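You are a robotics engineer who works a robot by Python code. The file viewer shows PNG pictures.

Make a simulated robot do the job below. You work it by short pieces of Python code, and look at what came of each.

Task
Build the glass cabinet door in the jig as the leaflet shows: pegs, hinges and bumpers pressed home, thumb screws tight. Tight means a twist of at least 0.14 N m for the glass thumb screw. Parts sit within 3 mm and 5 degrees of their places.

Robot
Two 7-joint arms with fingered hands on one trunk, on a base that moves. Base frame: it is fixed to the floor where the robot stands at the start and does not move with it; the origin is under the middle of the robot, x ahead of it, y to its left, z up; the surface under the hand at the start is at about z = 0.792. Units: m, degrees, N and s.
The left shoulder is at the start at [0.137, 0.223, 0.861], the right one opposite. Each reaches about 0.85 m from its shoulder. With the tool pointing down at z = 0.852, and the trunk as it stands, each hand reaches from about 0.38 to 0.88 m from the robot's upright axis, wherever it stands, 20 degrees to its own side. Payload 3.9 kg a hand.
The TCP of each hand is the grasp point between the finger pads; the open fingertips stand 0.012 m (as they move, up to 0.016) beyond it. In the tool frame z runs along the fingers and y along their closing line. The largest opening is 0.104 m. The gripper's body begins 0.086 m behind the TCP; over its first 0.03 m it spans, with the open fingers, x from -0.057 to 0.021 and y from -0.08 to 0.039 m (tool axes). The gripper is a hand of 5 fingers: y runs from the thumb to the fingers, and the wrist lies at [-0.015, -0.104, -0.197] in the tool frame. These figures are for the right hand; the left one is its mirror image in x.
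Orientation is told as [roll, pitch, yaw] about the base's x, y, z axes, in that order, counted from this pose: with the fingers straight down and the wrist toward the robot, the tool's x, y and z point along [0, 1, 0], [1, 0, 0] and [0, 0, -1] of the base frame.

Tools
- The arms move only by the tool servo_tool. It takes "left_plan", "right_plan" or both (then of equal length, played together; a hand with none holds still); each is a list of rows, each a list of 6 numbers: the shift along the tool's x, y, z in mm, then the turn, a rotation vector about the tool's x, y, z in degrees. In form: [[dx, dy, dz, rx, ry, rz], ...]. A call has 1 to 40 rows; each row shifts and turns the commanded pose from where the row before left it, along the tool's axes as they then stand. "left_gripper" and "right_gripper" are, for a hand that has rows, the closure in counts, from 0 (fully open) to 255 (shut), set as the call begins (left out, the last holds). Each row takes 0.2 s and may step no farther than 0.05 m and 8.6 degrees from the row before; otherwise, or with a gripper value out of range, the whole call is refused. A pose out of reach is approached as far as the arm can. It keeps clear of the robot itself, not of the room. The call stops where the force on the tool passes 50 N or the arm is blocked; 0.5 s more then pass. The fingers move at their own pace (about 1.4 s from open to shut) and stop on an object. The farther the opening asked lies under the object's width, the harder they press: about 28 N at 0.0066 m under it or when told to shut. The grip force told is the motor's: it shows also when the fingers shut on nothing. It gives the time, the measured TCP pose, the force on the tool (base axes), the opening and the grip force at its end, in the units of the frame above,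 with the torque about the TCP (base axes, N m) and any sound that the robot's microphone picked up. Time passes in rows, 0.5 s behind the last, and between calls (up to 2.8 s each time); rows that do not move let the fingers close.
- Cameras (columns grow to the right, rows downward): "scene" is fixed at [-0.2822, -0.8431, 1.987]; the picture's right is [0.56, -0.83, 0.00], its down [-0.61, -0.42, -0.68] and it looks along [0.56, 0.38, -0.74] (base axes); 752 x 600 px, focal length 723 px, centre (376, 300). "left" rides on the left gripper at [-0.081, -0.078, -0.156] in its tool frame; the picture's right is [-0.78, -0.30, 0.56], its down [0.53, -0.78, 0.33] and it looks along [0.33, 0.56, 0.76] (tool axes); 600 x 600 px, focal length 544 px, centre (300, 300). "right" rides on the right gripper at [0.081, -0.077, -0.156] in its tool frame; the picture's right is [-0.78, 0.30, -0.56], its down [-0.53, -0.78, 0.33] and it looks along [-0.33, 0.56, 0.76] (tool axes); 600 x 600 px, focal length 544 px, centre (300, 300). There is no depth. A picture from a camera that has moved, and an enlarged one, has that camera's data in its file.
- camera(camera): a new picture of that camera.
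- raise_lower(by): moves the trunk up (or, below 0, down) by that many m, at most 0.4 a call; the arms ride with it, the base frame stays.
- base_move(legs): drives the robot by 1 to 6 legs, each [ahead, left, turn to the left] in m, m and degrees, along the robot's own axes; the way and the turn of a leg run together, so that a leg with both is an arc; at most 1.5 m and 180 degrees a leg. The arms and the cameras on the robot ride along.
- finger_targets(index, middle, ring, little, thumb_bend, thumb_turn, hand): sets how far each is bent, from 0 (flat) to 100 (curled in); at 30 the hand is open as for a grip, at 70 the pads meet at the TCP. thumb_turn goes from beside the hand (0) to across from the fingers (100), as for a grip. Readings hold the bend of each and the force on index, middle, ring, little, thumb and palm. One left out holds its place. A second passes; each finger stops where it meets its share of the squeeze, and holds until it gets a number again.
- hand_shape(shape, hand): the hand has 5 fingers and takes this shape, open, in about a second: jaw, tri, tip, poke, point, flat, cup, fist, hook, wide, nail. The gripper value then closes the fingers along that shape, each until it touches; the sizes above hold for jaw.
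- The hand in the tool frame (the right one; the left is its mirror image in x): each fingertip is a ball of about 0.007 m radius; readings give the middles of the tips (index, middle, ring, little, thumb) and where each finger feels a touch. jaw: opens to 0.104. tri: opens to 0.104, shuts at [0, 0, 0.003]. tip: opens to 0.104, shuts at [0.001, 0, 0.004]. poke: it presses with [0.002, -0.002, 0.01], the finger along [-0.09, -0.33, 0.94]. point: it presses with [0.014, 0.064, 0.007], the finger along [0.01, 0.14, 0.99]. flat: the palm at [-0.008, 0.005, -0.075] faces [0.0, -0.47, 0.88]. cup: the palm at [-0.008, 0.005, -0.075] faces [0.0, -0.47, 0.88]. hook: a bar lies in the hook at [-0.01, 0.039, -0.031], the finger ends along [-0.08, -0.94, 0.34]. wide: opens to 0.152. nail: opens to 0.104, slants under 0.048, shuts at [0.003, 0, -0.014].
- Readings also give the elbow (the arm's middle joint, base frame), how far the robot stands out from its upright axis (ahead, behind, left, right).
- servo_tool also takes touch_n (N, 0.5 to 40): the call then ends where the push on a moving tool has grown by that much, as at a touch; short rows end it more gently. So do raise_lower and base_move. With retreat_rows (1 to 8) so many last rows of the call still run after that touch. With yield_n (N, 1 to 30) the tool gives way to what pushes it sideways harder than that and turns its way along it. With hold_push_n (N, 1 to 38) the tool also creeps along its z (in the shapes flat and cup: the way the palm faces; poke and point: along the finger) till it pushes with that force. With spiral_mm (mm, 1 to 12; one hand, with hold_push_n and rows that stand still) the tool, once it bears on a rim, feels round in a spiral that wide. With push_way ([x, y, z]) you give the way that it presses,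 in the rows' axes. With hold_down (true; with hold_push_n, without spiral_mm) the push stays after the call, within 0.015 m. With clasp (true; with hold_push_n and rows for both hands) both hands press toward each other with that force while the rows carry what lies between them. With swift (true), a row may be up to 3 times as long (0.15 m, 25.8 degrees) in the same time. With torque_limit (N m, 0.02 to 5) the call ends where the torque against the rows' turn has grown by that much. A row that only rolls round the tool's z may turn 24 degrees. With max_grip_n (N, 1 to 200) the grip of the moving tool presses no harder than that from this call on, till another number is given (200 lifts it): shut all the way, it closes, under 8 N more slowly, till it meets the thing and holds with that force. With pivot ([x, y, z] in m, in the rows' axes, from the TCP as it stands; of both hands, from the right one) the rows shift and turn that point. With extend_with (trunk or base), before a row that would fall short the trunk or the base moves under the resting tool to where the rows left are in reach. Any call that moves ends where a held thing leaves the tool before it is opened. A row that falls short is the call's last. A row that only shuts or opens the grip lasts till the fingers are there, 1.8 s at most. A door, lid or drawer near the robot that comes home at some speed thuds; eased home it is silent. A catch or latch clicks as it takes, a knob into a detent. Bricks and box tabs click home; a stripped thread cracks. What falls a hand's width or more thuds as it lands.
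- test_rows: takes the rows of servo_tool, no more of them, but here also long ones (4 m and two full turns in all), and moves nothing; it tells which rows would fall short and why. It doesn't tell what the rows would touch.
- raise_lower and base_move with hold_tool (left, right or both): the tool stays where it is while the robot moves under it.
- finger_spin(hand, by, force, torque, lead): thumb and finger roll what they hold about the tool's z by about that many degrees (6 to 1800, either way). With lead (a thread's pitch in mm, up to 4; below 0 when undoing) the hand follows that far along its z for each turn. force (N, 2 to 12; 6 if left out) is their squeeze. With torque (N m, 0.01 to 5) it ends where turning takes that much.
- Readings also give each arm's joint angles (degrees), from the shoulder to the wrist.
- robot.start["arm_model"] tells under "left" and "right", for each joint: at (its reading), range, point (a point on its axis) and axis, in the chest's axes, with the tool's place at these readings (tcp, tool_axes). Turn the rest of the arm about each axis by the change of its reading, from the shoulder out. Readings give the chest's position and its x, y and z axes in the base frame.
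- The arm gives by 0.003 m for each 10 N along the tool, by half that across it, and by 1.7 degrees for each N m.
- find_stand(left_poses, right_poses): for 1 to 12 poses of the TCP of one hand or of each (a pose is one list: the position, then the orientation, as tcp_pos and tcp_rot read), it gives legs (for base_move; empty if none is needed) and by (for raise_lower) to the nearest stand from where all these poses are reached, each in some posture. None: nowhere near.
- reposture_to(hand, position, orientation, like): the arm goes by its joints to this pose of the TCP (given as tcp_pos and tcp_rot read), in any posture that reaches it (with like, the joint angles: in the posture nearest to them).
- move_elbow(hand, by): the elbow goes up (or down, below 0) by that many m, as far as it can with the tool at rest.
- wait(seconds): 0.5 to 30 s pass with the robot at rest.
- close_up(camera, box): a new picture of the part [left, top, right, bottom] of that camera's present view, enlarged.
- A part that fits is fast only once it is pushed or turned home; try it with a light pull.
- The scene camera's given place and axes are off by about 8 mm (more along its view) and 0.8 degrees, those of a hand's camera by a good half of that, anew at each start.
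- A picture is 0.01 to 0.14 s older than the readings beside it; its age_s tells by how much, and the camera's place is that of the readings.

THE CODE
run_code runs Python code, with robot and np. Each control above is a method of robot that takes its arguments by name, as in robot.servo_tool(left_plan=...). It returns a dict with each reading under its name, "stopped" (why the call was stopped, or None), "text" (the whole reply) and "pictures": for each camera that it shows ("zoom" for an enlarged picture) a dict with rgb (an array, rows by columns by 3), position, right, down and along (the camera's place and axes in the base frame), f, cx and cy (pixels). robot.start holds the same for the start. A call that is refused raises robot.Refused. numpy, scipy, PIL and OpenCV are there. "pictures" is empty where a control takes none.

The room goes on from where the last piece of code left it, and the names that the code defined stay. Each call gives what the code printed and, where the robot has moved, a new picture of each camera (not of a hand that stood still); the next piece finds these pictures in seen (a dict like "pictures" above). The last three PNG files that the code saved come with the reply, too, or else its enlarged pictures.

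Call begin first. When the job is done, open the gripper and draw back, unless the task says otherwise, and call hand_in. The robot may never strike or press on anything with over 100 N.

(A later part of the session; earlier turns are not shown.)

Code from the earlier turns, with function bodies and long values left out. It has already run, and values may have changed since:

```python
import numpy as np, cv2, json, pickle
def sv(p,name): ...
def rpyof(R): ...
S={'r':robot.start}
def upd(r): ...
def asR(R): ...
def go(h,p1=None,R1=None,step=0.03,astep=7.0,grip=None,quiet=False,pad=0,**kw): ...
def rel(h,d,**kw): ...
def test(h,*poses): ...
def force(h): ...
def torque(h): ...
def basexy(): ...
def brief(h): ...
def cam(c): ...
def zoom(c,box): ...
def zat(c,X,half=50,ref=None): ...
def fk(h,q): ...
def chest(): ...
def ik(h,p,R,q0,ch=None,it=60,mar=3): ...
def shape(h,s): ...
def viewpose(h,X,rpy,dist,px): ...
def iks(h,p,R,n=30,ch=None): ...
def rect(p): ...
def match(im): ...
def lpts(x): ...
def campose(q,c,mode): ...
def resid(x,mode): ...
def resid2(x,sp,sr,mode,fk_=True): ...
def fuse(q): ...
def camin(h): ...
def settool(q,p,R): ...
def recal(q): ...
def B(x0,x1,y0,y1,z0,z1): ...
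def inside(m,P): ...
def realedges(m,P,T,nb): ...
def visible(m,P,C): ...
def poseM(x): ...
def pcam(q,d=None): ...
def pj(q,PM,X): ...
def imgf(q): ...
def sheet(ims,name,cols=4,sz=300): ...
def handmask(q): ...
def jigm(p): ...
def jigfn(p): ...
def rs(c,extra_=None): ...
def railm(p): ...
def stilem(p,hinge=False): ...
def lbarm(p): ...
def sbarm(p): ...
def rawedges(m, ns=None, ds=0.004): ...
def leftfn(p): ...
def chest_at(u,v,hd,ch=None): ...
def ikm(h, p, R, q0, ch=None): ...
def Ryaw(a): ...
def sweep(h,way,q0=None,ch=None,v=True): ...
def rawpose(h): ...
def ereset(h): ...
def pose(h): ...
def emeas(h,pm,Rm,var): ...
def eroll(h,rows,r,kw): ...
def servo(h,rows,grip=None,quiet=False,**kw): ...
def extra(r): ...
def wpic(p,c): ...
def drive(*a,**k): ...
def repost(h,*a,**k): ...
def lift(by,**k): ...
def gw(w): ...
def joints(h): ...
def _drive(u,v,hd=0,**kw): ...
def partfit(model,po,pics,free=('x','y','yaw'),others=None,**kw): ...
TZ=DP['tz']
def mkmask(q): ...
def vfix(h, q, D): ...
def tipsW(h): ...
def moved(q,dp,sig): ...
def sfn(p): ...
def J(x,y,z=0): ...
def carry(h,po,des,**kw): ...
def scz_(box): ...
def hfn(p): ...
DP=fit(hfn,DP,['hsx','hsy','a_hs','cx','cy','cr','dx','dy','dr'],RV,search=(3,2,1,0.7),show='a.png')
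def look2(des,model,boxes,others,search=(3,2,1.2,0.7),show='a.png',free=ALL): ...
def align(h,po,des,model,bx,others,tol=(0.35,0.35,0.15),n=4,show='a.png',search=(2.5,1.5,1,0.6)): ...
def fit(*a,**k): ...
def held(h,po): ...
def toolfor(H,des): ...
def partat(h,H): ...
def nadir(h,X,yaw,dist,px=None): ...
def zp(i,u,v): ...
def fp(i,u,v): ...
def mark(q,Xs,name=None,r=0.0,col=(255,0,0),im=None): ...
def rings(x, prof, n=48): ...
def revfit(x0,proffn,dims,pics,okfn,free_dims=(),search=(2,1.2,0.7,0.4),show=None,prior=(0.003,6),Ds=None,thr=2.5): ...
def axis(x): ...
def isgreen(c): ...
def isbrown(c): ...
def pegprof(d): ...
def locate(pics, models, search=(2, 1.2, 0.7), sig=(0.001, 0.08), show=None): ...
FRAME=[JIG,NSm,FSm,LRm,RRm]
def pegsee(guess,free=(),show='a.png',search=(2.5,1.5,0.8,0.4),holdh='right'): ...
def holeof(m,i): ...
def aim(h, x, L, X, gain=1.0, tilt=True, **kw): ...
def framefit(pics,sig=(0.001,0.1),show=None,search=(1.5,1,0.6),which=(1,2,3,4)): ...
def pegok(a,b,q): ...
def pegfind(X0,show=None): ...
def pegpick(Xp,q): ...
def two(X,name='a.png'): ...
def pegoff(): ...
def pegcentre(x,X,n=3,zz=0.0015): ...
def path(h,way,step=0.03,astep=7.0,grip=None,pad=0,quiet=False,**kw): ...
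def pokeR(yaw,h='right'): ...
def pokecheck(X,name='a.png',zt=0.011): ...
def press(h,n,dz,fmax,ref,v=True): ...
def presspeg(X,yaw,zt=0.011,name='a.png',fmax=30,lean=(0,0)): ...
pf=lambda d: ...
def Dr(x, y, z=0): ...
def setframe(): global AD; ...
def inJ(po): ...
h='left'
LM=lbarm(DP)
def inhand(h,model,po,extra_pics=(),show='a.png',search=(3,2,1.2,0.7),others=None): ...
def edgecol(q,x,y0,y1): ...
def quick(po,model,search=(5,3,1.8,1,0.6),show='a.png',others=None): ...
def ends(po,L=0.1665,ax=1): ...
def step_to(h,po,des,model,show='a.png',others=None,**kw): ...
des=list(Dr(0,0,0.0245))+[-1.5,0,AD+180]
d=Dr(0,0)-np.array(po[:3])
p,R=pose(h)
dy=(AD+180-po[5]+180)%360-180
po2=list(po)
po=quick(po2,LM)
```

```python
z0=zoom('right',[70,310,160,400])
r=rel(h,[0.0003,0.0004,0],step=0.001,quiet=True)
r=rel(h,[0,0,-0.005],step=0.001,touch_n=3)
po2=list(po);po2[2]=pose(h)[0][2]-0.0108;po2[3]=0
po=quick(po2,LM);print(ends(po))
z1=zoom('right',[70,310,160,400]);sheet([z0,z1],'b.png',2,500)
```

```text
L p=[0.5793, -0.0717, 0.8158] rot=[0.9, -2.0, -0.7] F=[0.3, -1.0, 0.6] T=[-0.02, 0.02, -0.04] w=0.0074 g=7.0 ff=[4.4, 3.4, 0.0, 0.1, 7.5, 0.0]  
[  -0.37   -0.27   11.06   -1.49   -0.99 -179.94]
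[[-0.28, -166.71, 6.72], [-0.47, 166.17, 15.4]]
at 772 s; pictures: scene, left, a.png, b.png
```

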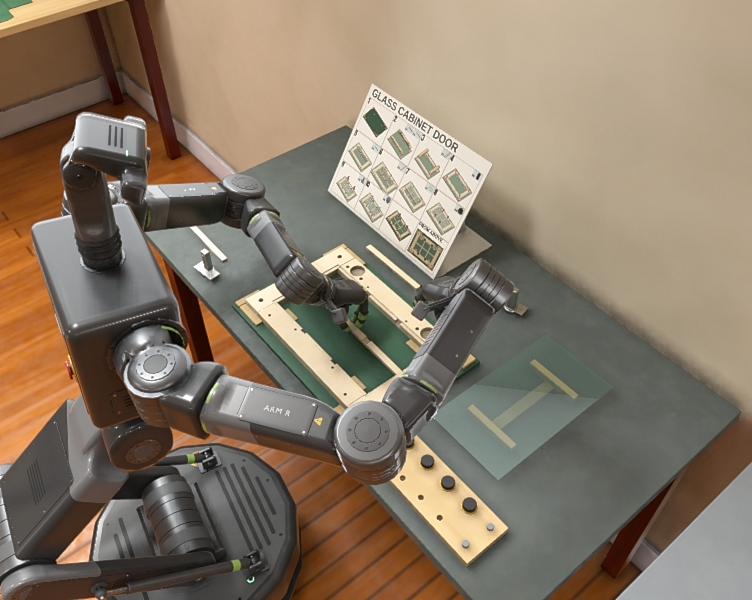

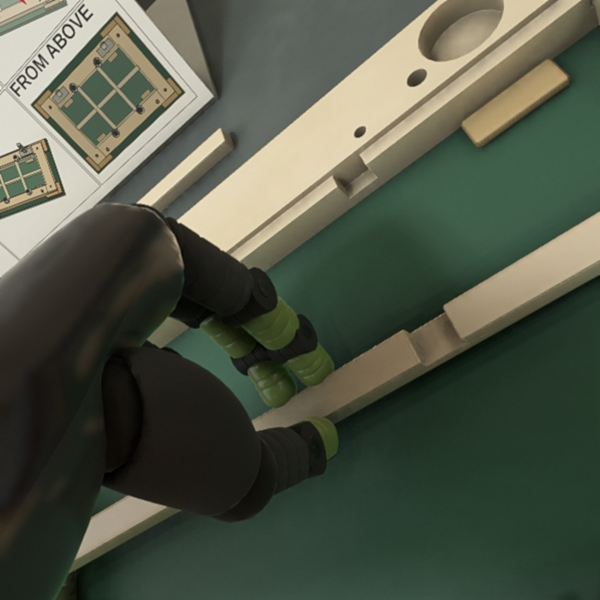

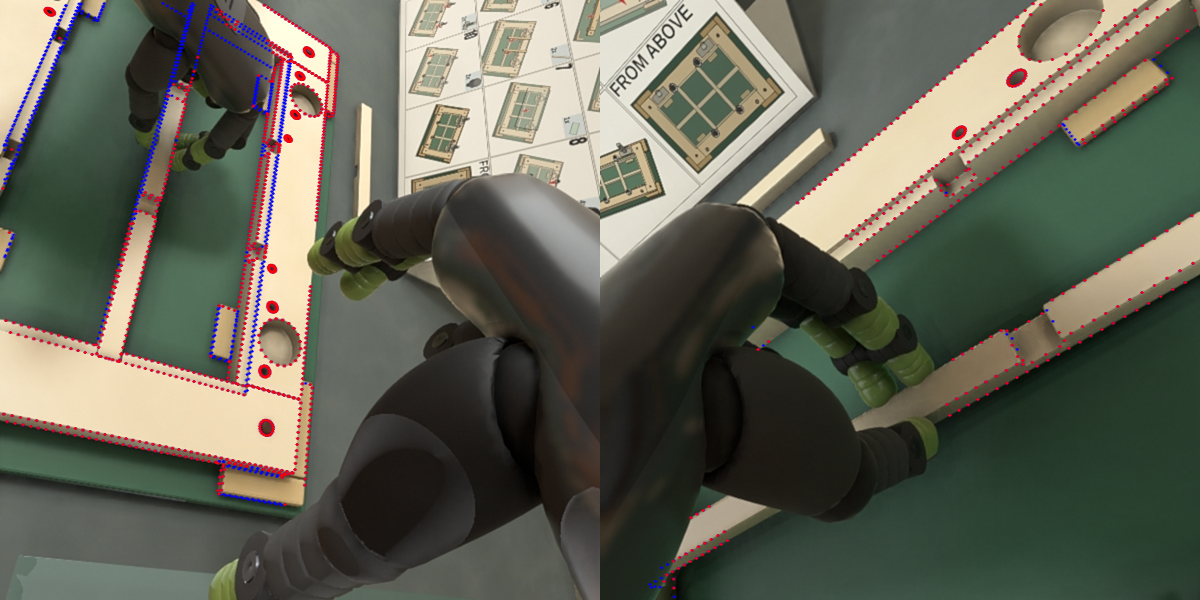

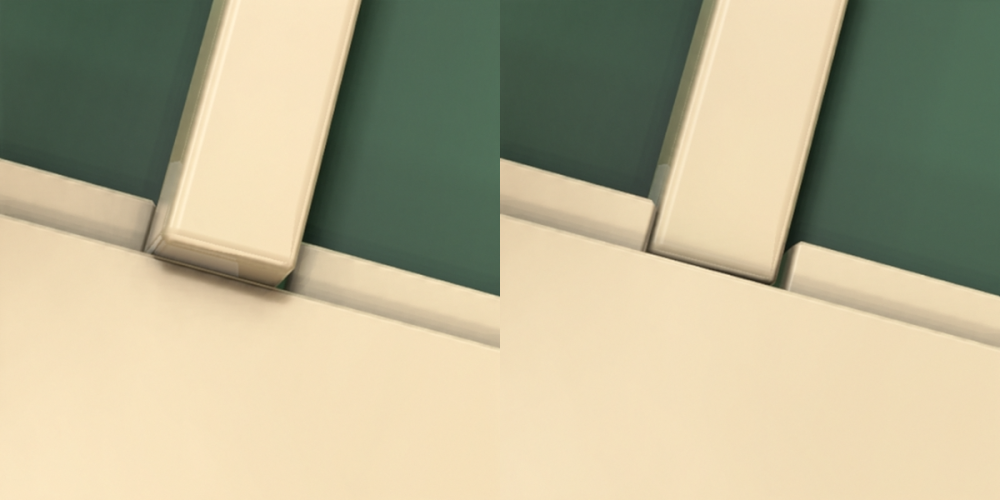

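```python
r=rel(h,[0.0006,0,0],step=0.001,quiet=True)
r=rel(h,[0,0,-0.002],step=0.001,touch_n=3)
po2=list(po);po2[2]=pose(h)[0][2]-0.0108;po2[3]=-0.8
po=quick(po2,LM);print(ends(po))
z1=zoom('left',[40,500,140,600]);sv(z1,'b.png')
```

```text
L p=[0.5797, -0.0714, 0.8137] rot=[0.9, -2.0, -0.7] F=[-0.9, 0.1, -0.9] T=[-0.02, 0.0, 0.03] w=0.0065 g=6.7 ff=[3.7, 2.6, 0.1, 0.1, 6.9, 0.1]  
[  0.5    0.19   7.4   -0.12  -0.02 179.94]
[[0.31, -166.31, 7.04], [0.68, 166.69, 7.76]]
at 778 s; pictures: scene, a.png, b.png
```

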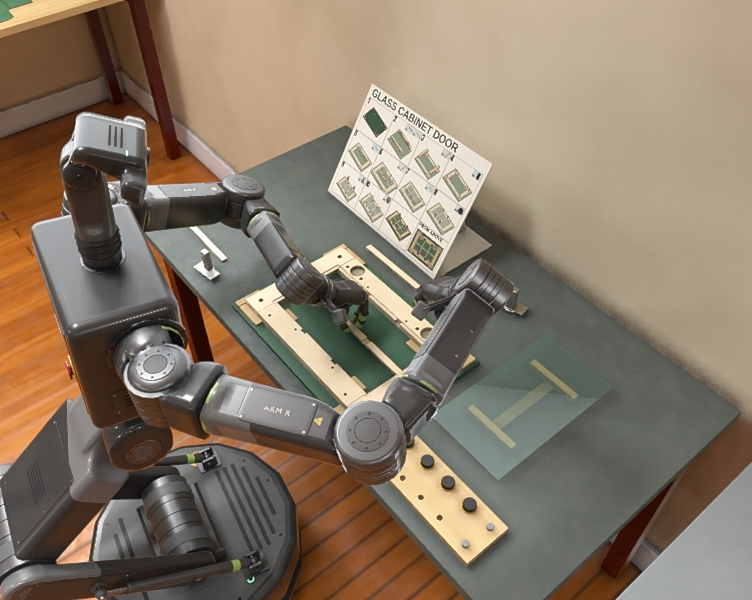

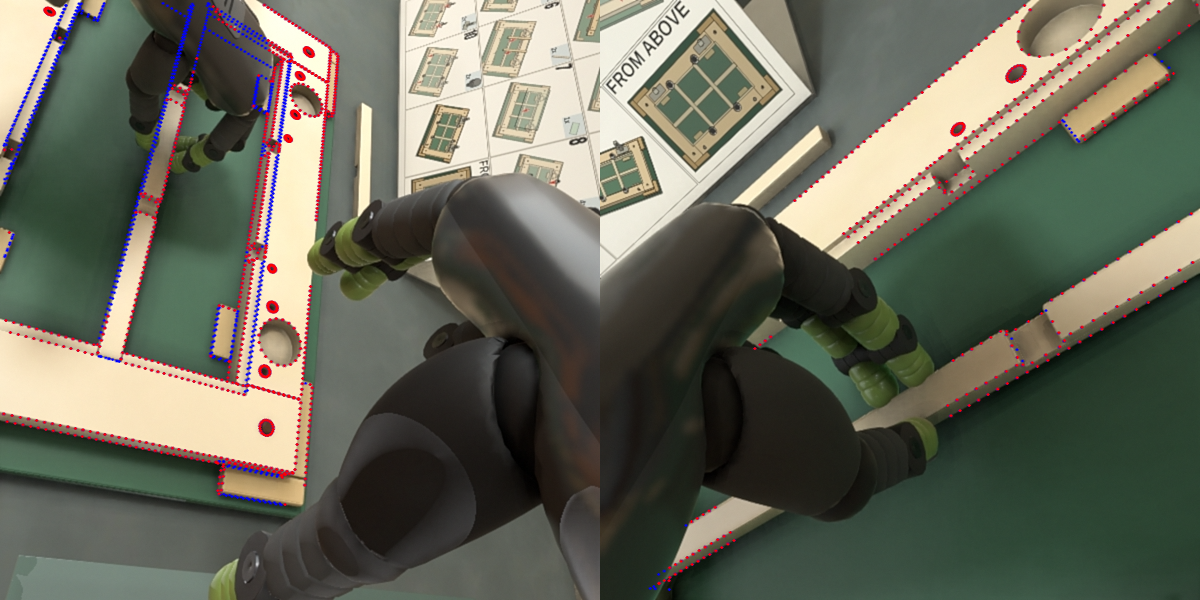

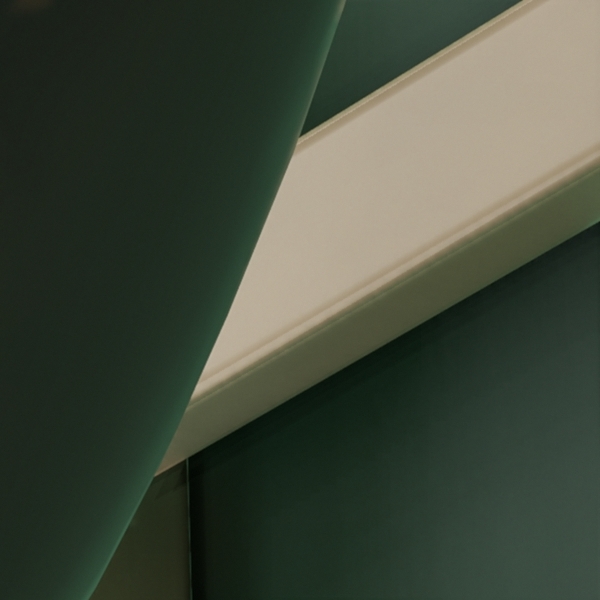

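```python
r=rel(h,[0,0,-0.003],step=0.001,touch_n=3)
r=servo(h,[[0]*6]*3,grip=gw(0.028))
r=go(h,pose(h)[0]+[0,0,0.06],None,step=0.015,quiet=True)
r=go(h,[0.52,0.16,0.93],[0,0,-30],quiet=True)
po2=list(Dr(0,0,0.006))+[0,0,AD+180]
po=look2(po2,LM,[('right',[30,160,260,390]),('right',[120,0,300,180]),('scene',[270,250,430,378])],FRAME);print(ends(po))
```

```text
L p=[0.5796, -0.0712, 0.8109] rot=[0.9, -2.0, -0.7] F=[-0.2, 0.2, 2.5] T=[0.03, 0.05, 0.03] w=0.0059 g=7.2 ff=[4.5, 3.2, 0.0, 0.0, 8.0, 0.1]  
L p=[0.5799, -0.0713, 0.8107] rot=[0.9, -2.0, -0.6] F=[-0.1, -0.1, -1.1] T=[0.01, 0.01, -0.03] w=0.0274 g=0.2 ff=[0.0, 0.0, 0.0, 0.1, 0.0, 0.1]  
[  0.38  -0.17   5.48   0.08  -1.66 179.98]
[[0.34, -166.67, 5.72], [0.41, 166.33, 5.24]]
at 788 s; pictures: scene, left, a.png
```

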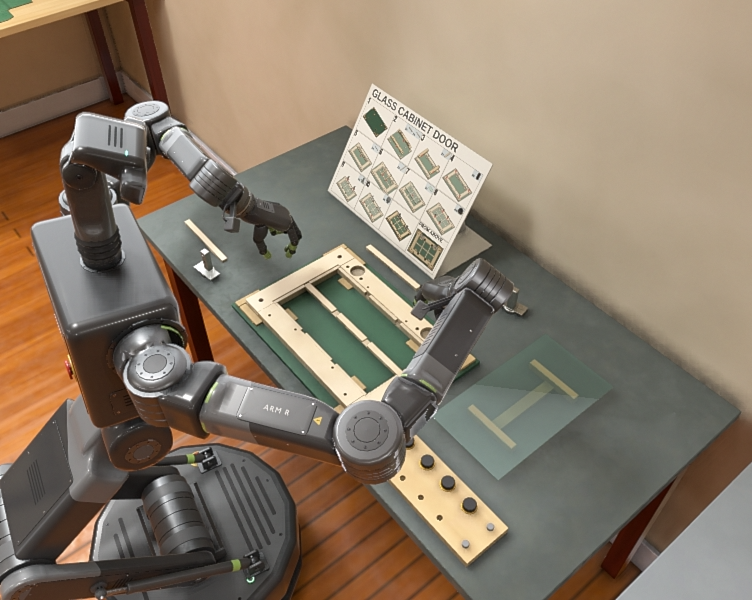

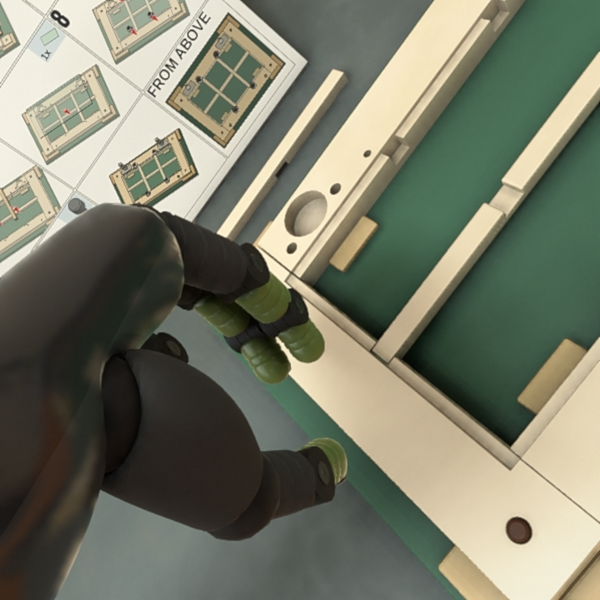

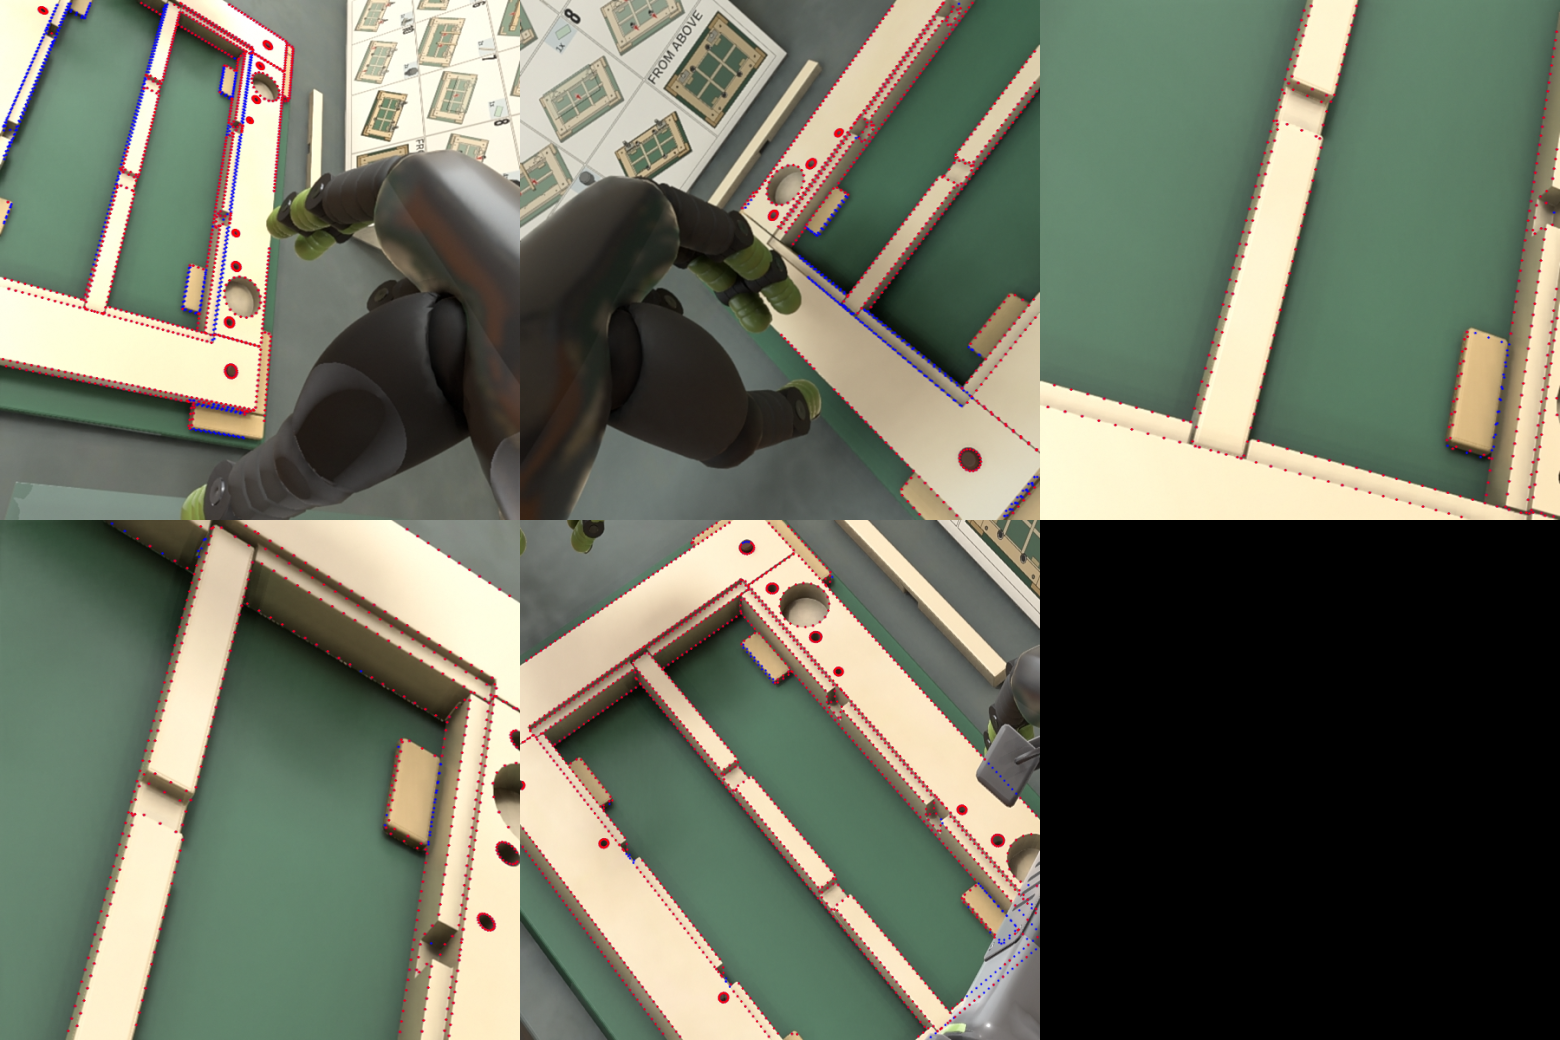

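```python
LBAR=(list(Dr(0.0003,-0.0001,0.0054))+[0,0,AD+180],LM)
FR2=FRAME+[LBAR];SM=sbarm(DP)
t=test(h,([0.4873,0.3915,0.88],[0,0,-0.5]),([0.4873,0.3915,0.79],[0,0,-0.5]),([0.58,0.3915,0.85],[0,0,-0.5]),([0.6,0.3,0.85],[0,0,-90]),(Dr(0,0.0533,0.05),[0,0,-90]),(Dr(0,0.0533,0.02),[0,0,-90]))
if 'every row' in t['text']:
    path(h,[([0.4873,0.3915,0.93],[0,0,-0.5]),([0.4873,0.3915,0.82],None)],pad=2);joints(h)
    q=cam('left');SA,D=partfit(SM,[0.4873,0.3915,TZ,0,0,89.5],[q],search=(5,3,2,1.2,0.7),show='a.png');print(np.round(SA,4),D)
```

```text
test 31 left hand would fall short: row 1, 2, 3, 4, 5 (row 1: joint 4 at its end (1 is at the shoulder); short by 0.044 m and 4.0 degrees; another posture of the arm reaches the last pose; with extend_with the robot looks for a place from which the rows are in reach)
left fingertips at the last pose, as now bent (base frame): [[0.539, -0.195, 0.81], [0.556, -0.2, 0.81], [0.58, -0.177, 0.869], [0.592, -0.18, 0.876], [0.56, -0.156, 0.811]]
at 790 s; pictures: scene
```

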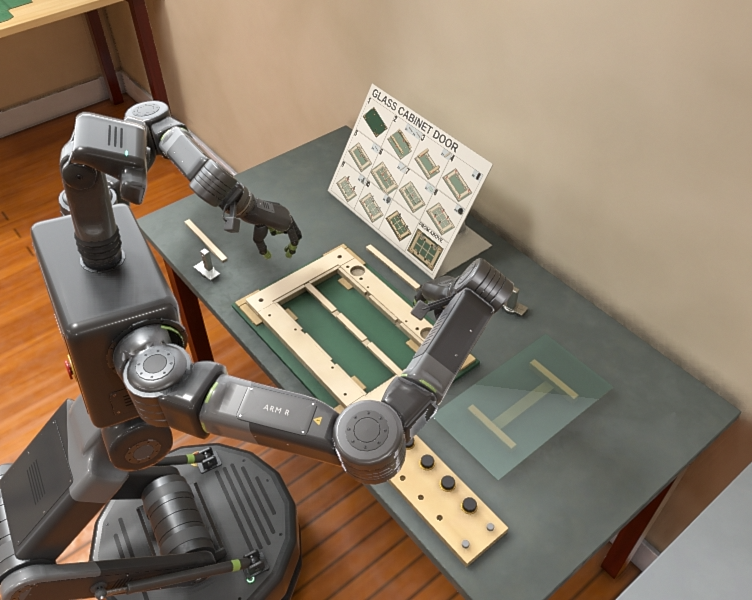

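```python
drive(0.07,0.037,-10.5)
t=test(h,([0.4873,0.3915,0.88],[0,0,-0.5]),([0.4873,0.3915,0.79],[0,0,-0.5]),([0.58,0.3915,0.85],[0,0,-0.5]),([0.6,0.3,0.85],[0,0,-90]),(Dr(0,0.0533,0.05),[0,0,-90]),(Dr(0,0.0533,0.02),[0,0,-90]))
print(brief(h))
if 'every row' in t['text']:
    path(h,[([0.4873,0.3915,0.90],[0,0,-0.5]),([0.4873,0.3915,0.82],None)],pad=2);joints(h)
    q=cam('left');SA,D=partfit(SM,[0.4873,0.3915,TZ,0,0,89.5],[q],search=(5,3,2,1.2,0.7),show='a.png');print(np.round(SA,4),D)
```

```text
base [  0.0696   0.036  -10.8   ] None 
test 31 left hand would fall short: row 1, 2 (row 1: joint 4 at its end (1 is at the shoulder); short by 0.036 m and 3.0 degrees; another posture of the arm reaches the last pose; with extend_with the robot looks for a place from which the rows are in reach)
left fingertips at the last pose, as now bent (base frame): [[0.536, -0.194, 0.811], [0.553, -0.199, 0.811], [0.577, -0.177, 0.87], [0.589, -0.179, 0.877], [0.557, -0.156, 0.812]]
L p=[0.4628, 0.1154, 0.9188] rot=[0.4, 0.0, -24.2] F=[0.0, 0.2, -0.4] T=[-0.01, 0.02, -0.01] w=0.0274 g=0.0 ff=[0.0, 0.0, 0.0, 0.0, 0.0, 0.0]
at 795 s; pictures: scene, right, left
```

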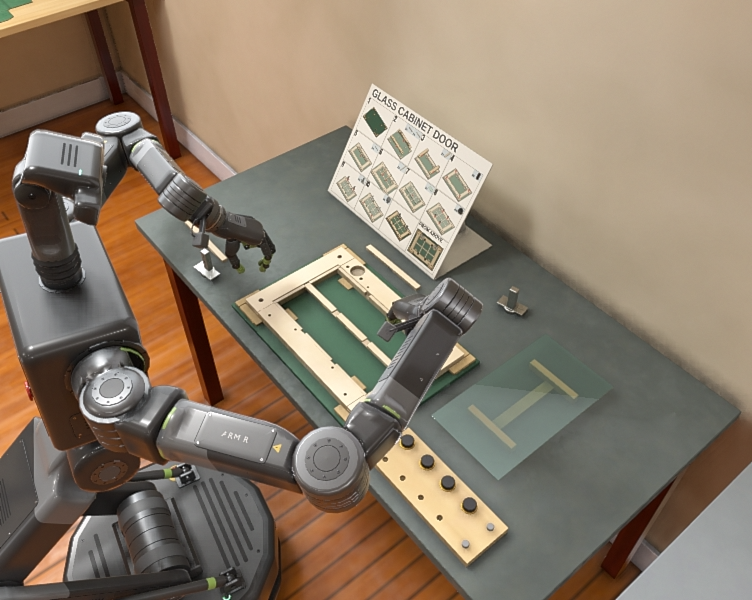

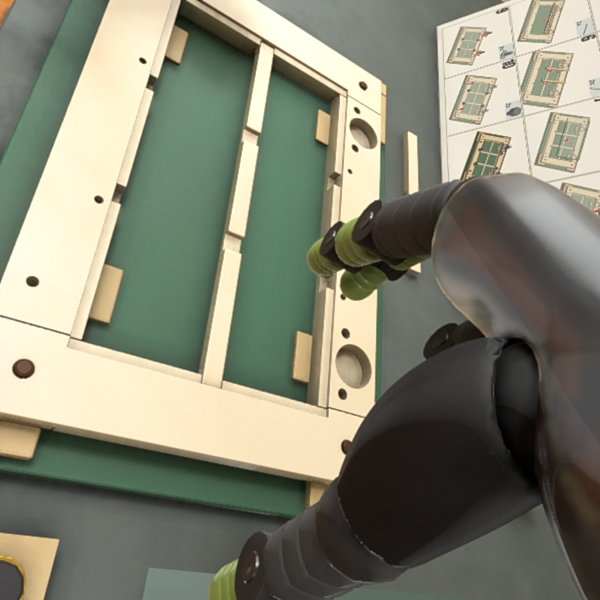

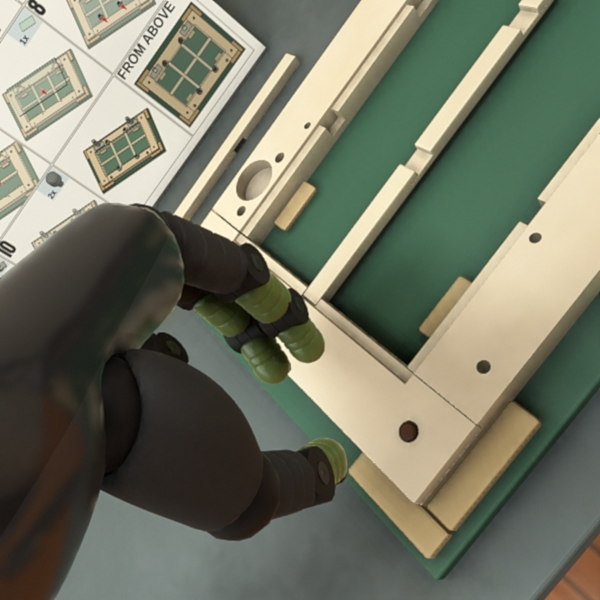

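```python
way=[([0.58,0.15,0.89],[0,0,-20]),([0.57,0.39,0.87],[0,0,-0.5]),([0.4873,0.3915,0.85],[0,0,-0.5]),([0.4873,0.3915,0.82],[0,0,-0.5])]
t=test(h,*way,([0.4873,0.3915,0.79],[0,0,-0.5]))
if 'every row' in t['text']:
    path(h,way,pad=2);joints(h)
    q=cam('left');SA,D=partfit(SM,[0.4873,0.3915,TZ,0,0,89.5],[q],search=(5,3,2,1.2,0.7),show='a.png');print(np.round(SA,4),D)
```

```text
test 12 every row is in reach
left fingertips at the last pose, as now bent (base frame): [[0.594, 0.227, 0.786], [0.599, 0.243, 0.786], [0.577, 0.268, 0.845], [0.58, 0.28, 0.851], [0.556, 0.248, 0.787]]
L p=[0.4885, 0.391, 0.82] rot=[-0.3, 0.0, -0.8] F=[-0.3, -0.1, -0.4] T=[0.02, 0.02, -0.02] w=0.0274 g=0.0 ff=[0.0, 0.0, 0.1, 0.0, 0.0, 0.0]  
left [71.7, 103.7, -90.4, 131.3, 44.5, -43.6, 59.5] elbow [0.159 0.577 1.132]
[ 0.4872  0.3916  0.7816  0.      0.     89.5813] [[ 0.00000112 -0.00000026  0.00050363 -0.0000596  -0.00010389 -0.00000039]]
at 802 s; pictures: scene, left, a.png
```

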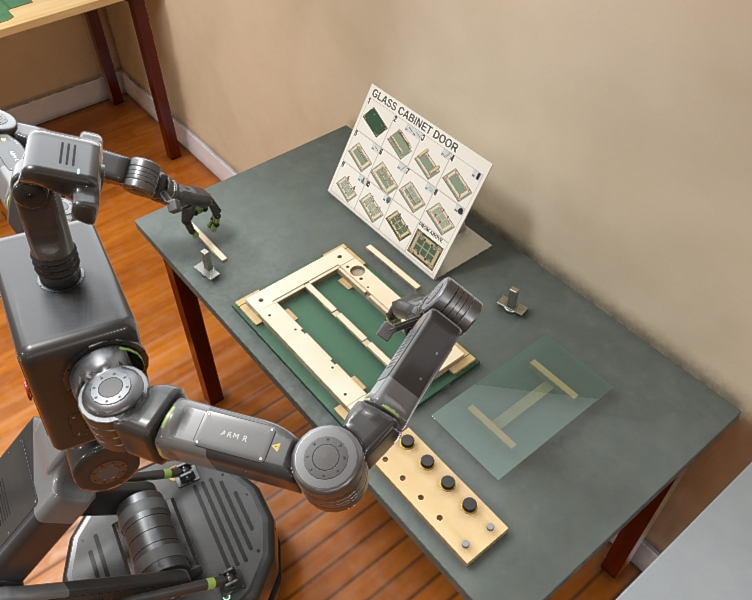

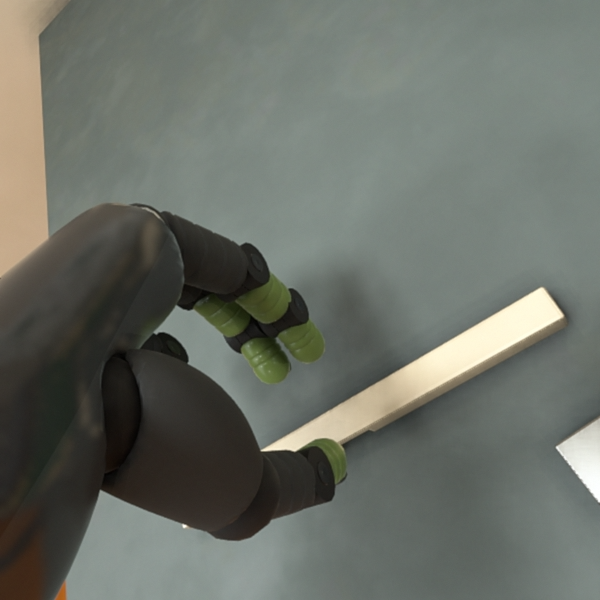

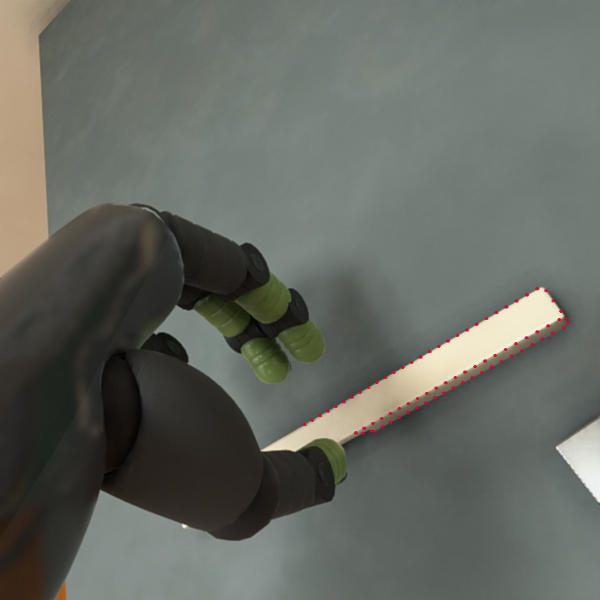

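```python
def pickbar(h,po,yaw,off=(0,0),f=7):
    R=asR([0,0,yaw]);c=np.array([po[0],po[1],0.797])+R@np.array([off[0],off[1]+0.0012,0])
    go(h,c,R,step=0.006,pad=2,quiet=True)
    r=rel(h,[0,0,-0.007],step=0.001,touch_n=3,quiet=True)
    r=servo(h,[[0]*6]*8,grip=255,max_grip_n=f,hold_push_n=3)
    r=rel(h,[0,0,0.012],step=0.003,pad=2);print(S[h+'_touch'])
vfix(h,q,D[0])
pickbar(h,SA,SA[5]-90)
po,HB=inhand(h,SM,[SA[0],SA[1],pose(h)[0][2]-0.0105,0,0,SA[5]],[scz_([165,200,255,272])])
```

```text
L p=[0.4879, 0.393, 0.7925] rot=[0.4, 0.1, -0.4] F=[-0.8, -0.1, 0.9] T=[0.0, -0.01, 0.0] w=0.0274 g=0.1 ff=[0.1, 0.1, 0.0, 0.0, 0.8, 0.1] STOP:stopped in row 7 (left hand): the force on the tool changed by as much as was asked; the commanded pose now lies on the row's line, as far along as the tool got stopped in row 7 (left hand): the force on the tool changed by as much as was asked; the commanded pose now lies on the row's line, as far along as the tool got
L p=[0.4867, 0.3946, 0.7929] rot=[0.4, 0.1, -0.4] F=[-1.7, 0.8, 3.7] T=[-0.0, 0.05, 0.02] w=0.0110 g=6.9 ff=[3.2, 3.5, 0.0, 0.1, 8.4, 0.0]  
L p=[0.4864, 0.3939, 0.8039] rot=[0.4, 0.1, -0.3] F=[-0.1, -1.4, -0.1] T=[0.01, -0.03, -0.04] w=0.0089 g=6.9 ff=[3.0, 3.0, 0.0, 0.0, 5.9, 0.0]  
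[[-0.0078, 0.006, 0.0045], [0.0094, 0.0055, 0.0045], None, None, [-0.0001, -0.0077, 0.0031]]
[ 0.4843  0.3932  0.7941  3.3359 -1.804  89.955 ] in hand [-0.76 -2.06  9.83] [[-0.0088, 0.0107, 0.0035], [0.009, 0.0108, 0.0043], [0.0002, -0.0137, 0.0029]]
at 813 s; pictures: scene, left, a.png
```

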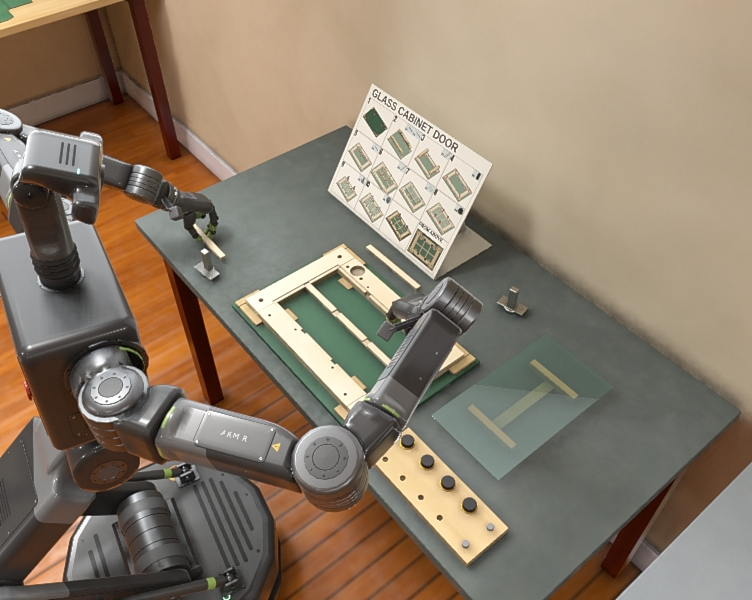

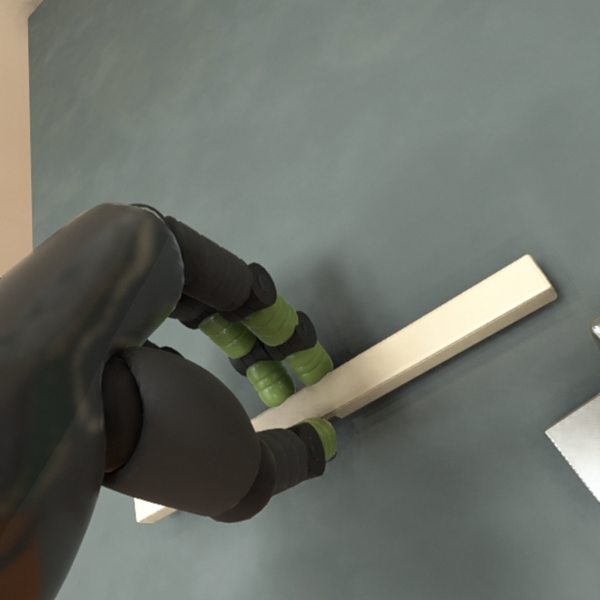

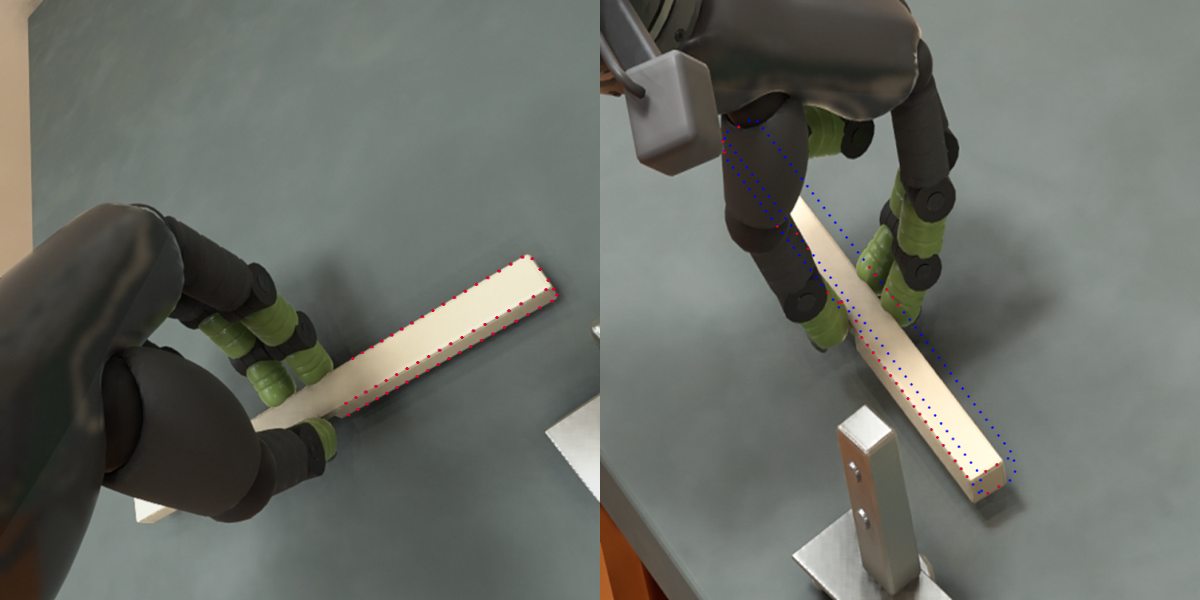

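```python
r=path(h,[([0.54,0.394,0.83],None),([0.6,0.33,0.85],None),([0.6,0.3,0.85],[0,0,-90.8])],step=0.02,astep=5,pad=1)
if S['left_width']>0.005:
    r=path(h,[(Dr(0,0.0513,0.045),None)],step=0.02,pad=2)
print(S['left_touch']);joints(h)
P=viewpose('right',Dr(0,0.0533,0.015),[0,0,75],0.38,(180,170));print(P)
go('right',P,[0,0,75],pad=1)
po=quick(partat(h,HB),SM,others=FR2);print(ends(po,0.0914,0))
```

```text
L p=[0.6001, 0.2993, 0.849] rot=[0.1, -0.1, -90.7] F=[-0.0, -0.6, 0.3] T=[0.02, 0.02, -0.04] w=0.0090 g=7.1 ff=[3.4, 3.2, 0.0, 0.1, 6.6, 0.1]  
L p=[0.5782, -0.0217, 0.8373] rot=[0.1, -0.1, -90.6] F=[-0.5, -1.0, 0.0] T=[-0.02, 0.0, 0.03] w=0.0093 g=7.6 ff=[3.5, 2.6, 0.0, 0.0, 6.0, 0.0]  
[[-0.0081, 0.0053, 0.0044], [0.0086, 0.0057, 0.0045], None, None, [0.0005, -0.0079, 0.0028]]
left [83.3, 32.7, -85.4, 88.9, 97.0, -54.2, -29.6] elbow [0.454 0.355 1.049]
[ 0.59908975 -0.19957827  0.94982642]
R p=[0.5993, -0.2006, 0.9495] rot=[-0.0, 0.1, 75.1] F=[0.4, 0.1, -0.1] T=[-0.0, -0.02, 0.01] w=0.0963 g=0.1 ff=[0.1, 0.0, 0.1, 0.0, 0.0, 0.0]  
[-0.17 51.08 32.6   0.8  -0.29 -1.16]
[[91.21, 49.23, 33.07], [-91.55, 52.93, 32.14]]
at 828 s; pictures: scene, right, left, a.png
```

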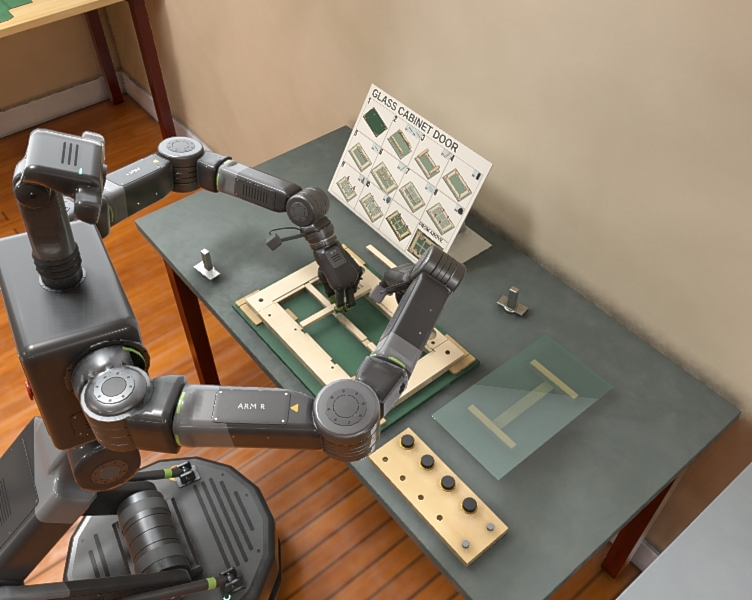

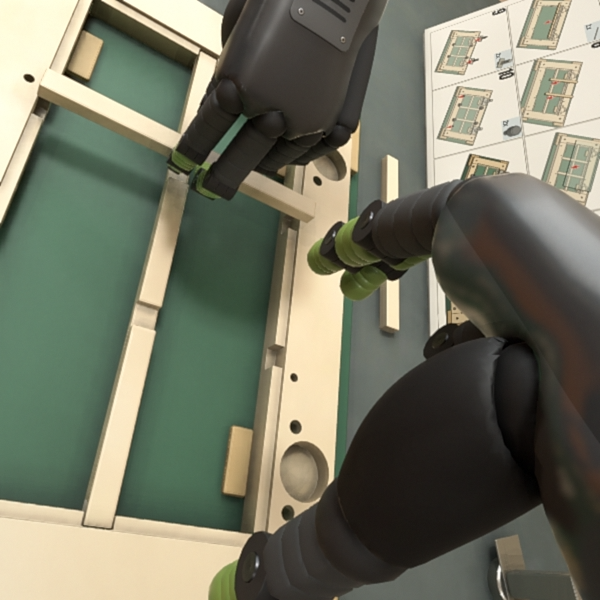

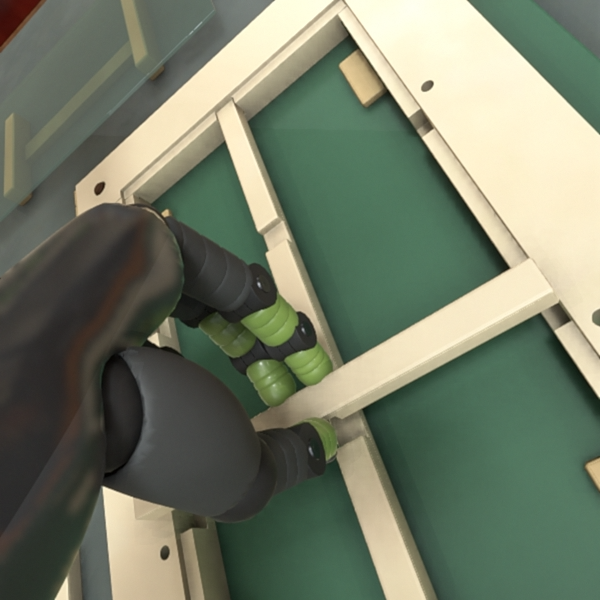

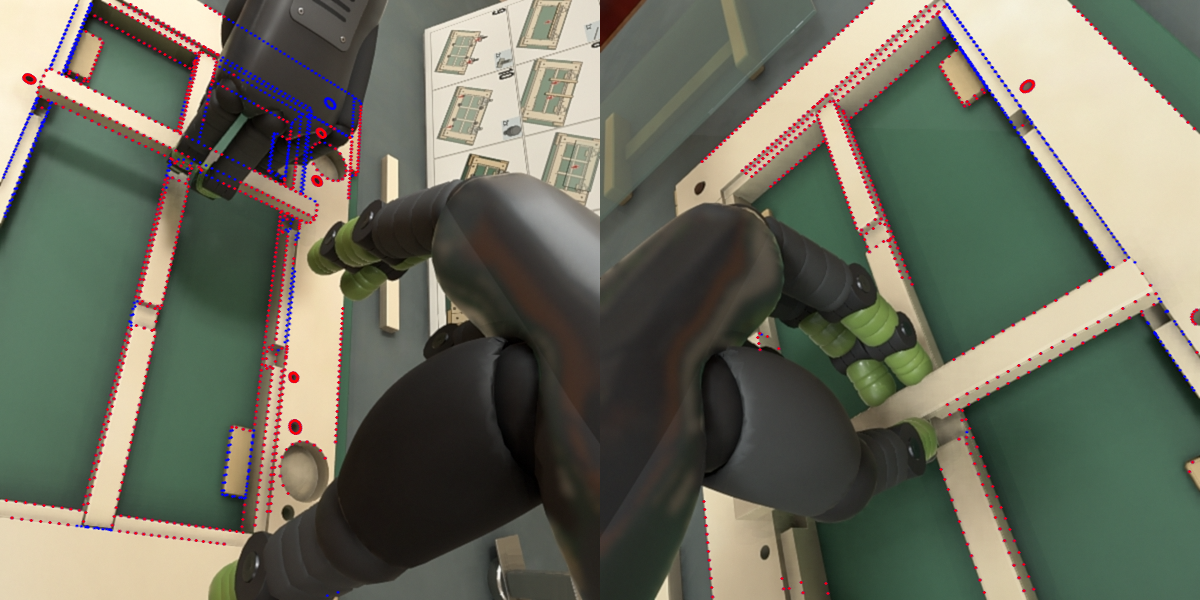

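```python
des=list(Dr(0.0002,0.0533,0.021))+[0,0,AD]
for k in range(3):
    d=np.array(des)-np.array(po);d[3:]=(d[3:]+180)%360-180;tg=list(np.array(po)+(1 if k==0 else 0.7)*d)
    po=step_to(h,po,tg,SM,others=FR2);print(ends(po,0.0914,0))
    e=inJ(po)-inJ(des)
    if abs(e[0])<0.3 and abs(e[1])<0.3 and abs(e[5])<0.2:break
```

```text
[ 0.4  53.7  21.72  0.58  1.83 -1.41]
[[91.72, 51.45, 18.79], [-90.93, 55.95, 24.64]]
[-0.69 53.45 22.05 -0.87  0.66  2.03]
[[90.65, 56.69, 20.99], [-92.03, 50.21, 23.11]]
[-0.3  53.47 20.34  0.59  0.49 -0.99]
[[91.08, 51.89, 19.56], [-91.68, 55.05, 21.12]]
at 838 s; pictures: scene, left, a.png
```

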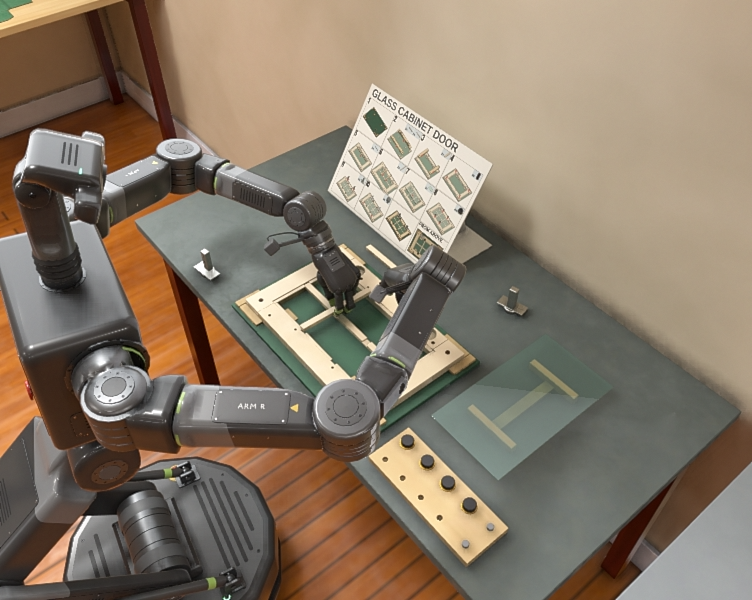

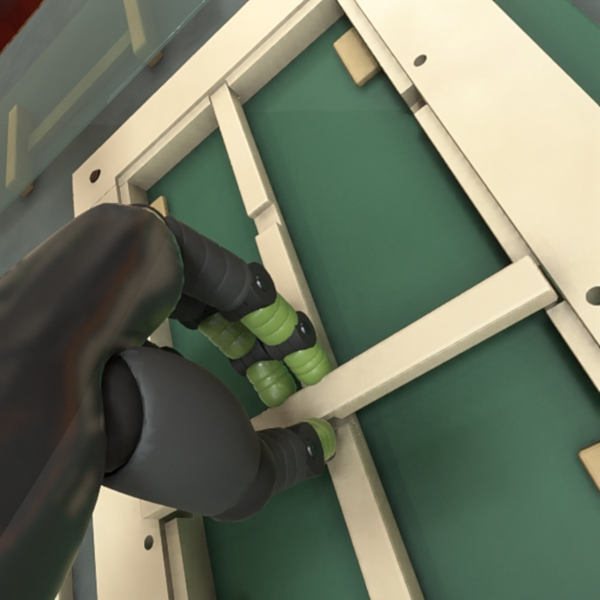

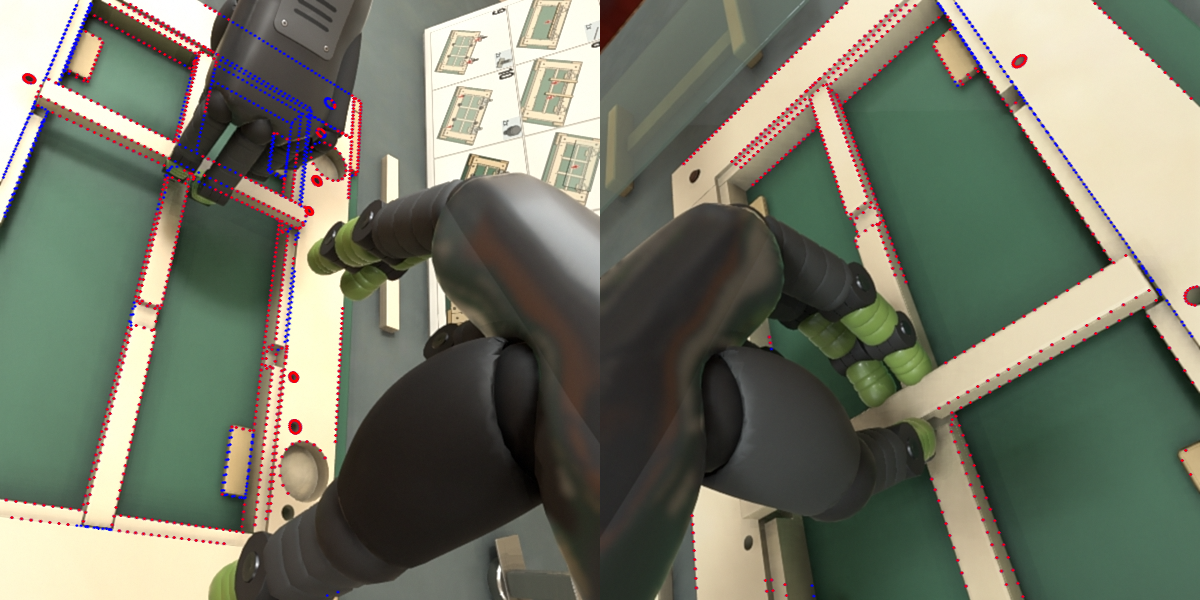

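```python
po=quick(po,SM,others=FR2)
tg=list(Dr(0.0001,0.0533,0.0195))+[po[3],0,AD]
po=step_to(h,po,tg,SM,others=FR2);print(ends(po,0.0914,0))
r=rel(h,[0,0,-0.005],step=0.001,touch_n=3)
po2=list(po);po2[2]=pose(h)[0][2]-0.0103;po2[4]=0
po=quick(po2,SM,others=FR2);print(ends(po,0.0914,0))
```

```text
[-0.25 53.54 20.67  0.01  0.4  -0.94]
[-0.68 53.36 19.69  0.2  -2.09  1.55]
[[90.63, 55.83, 23.03], [-91.98, 50.9, 16.35]]
L p=[0.5801, -0.0194, 0.8188] rot=[1.9, -0.7, -89.1] F=[0.5, -0.3, 2.0] T=[0.01, 0.0, 0.0] w=0.0089 g=7.2 ff=[4.4, 3.4, 0.0, 0.1, 7.2, 0.0]  
[ 1.2  53.82 15.89  3.16 -2.1   0.45]
[[92.53, 54.53, 19.25], [-90.14, 53.11, 12.53]]
at 848 s; pictures: scene, left, a.png
```

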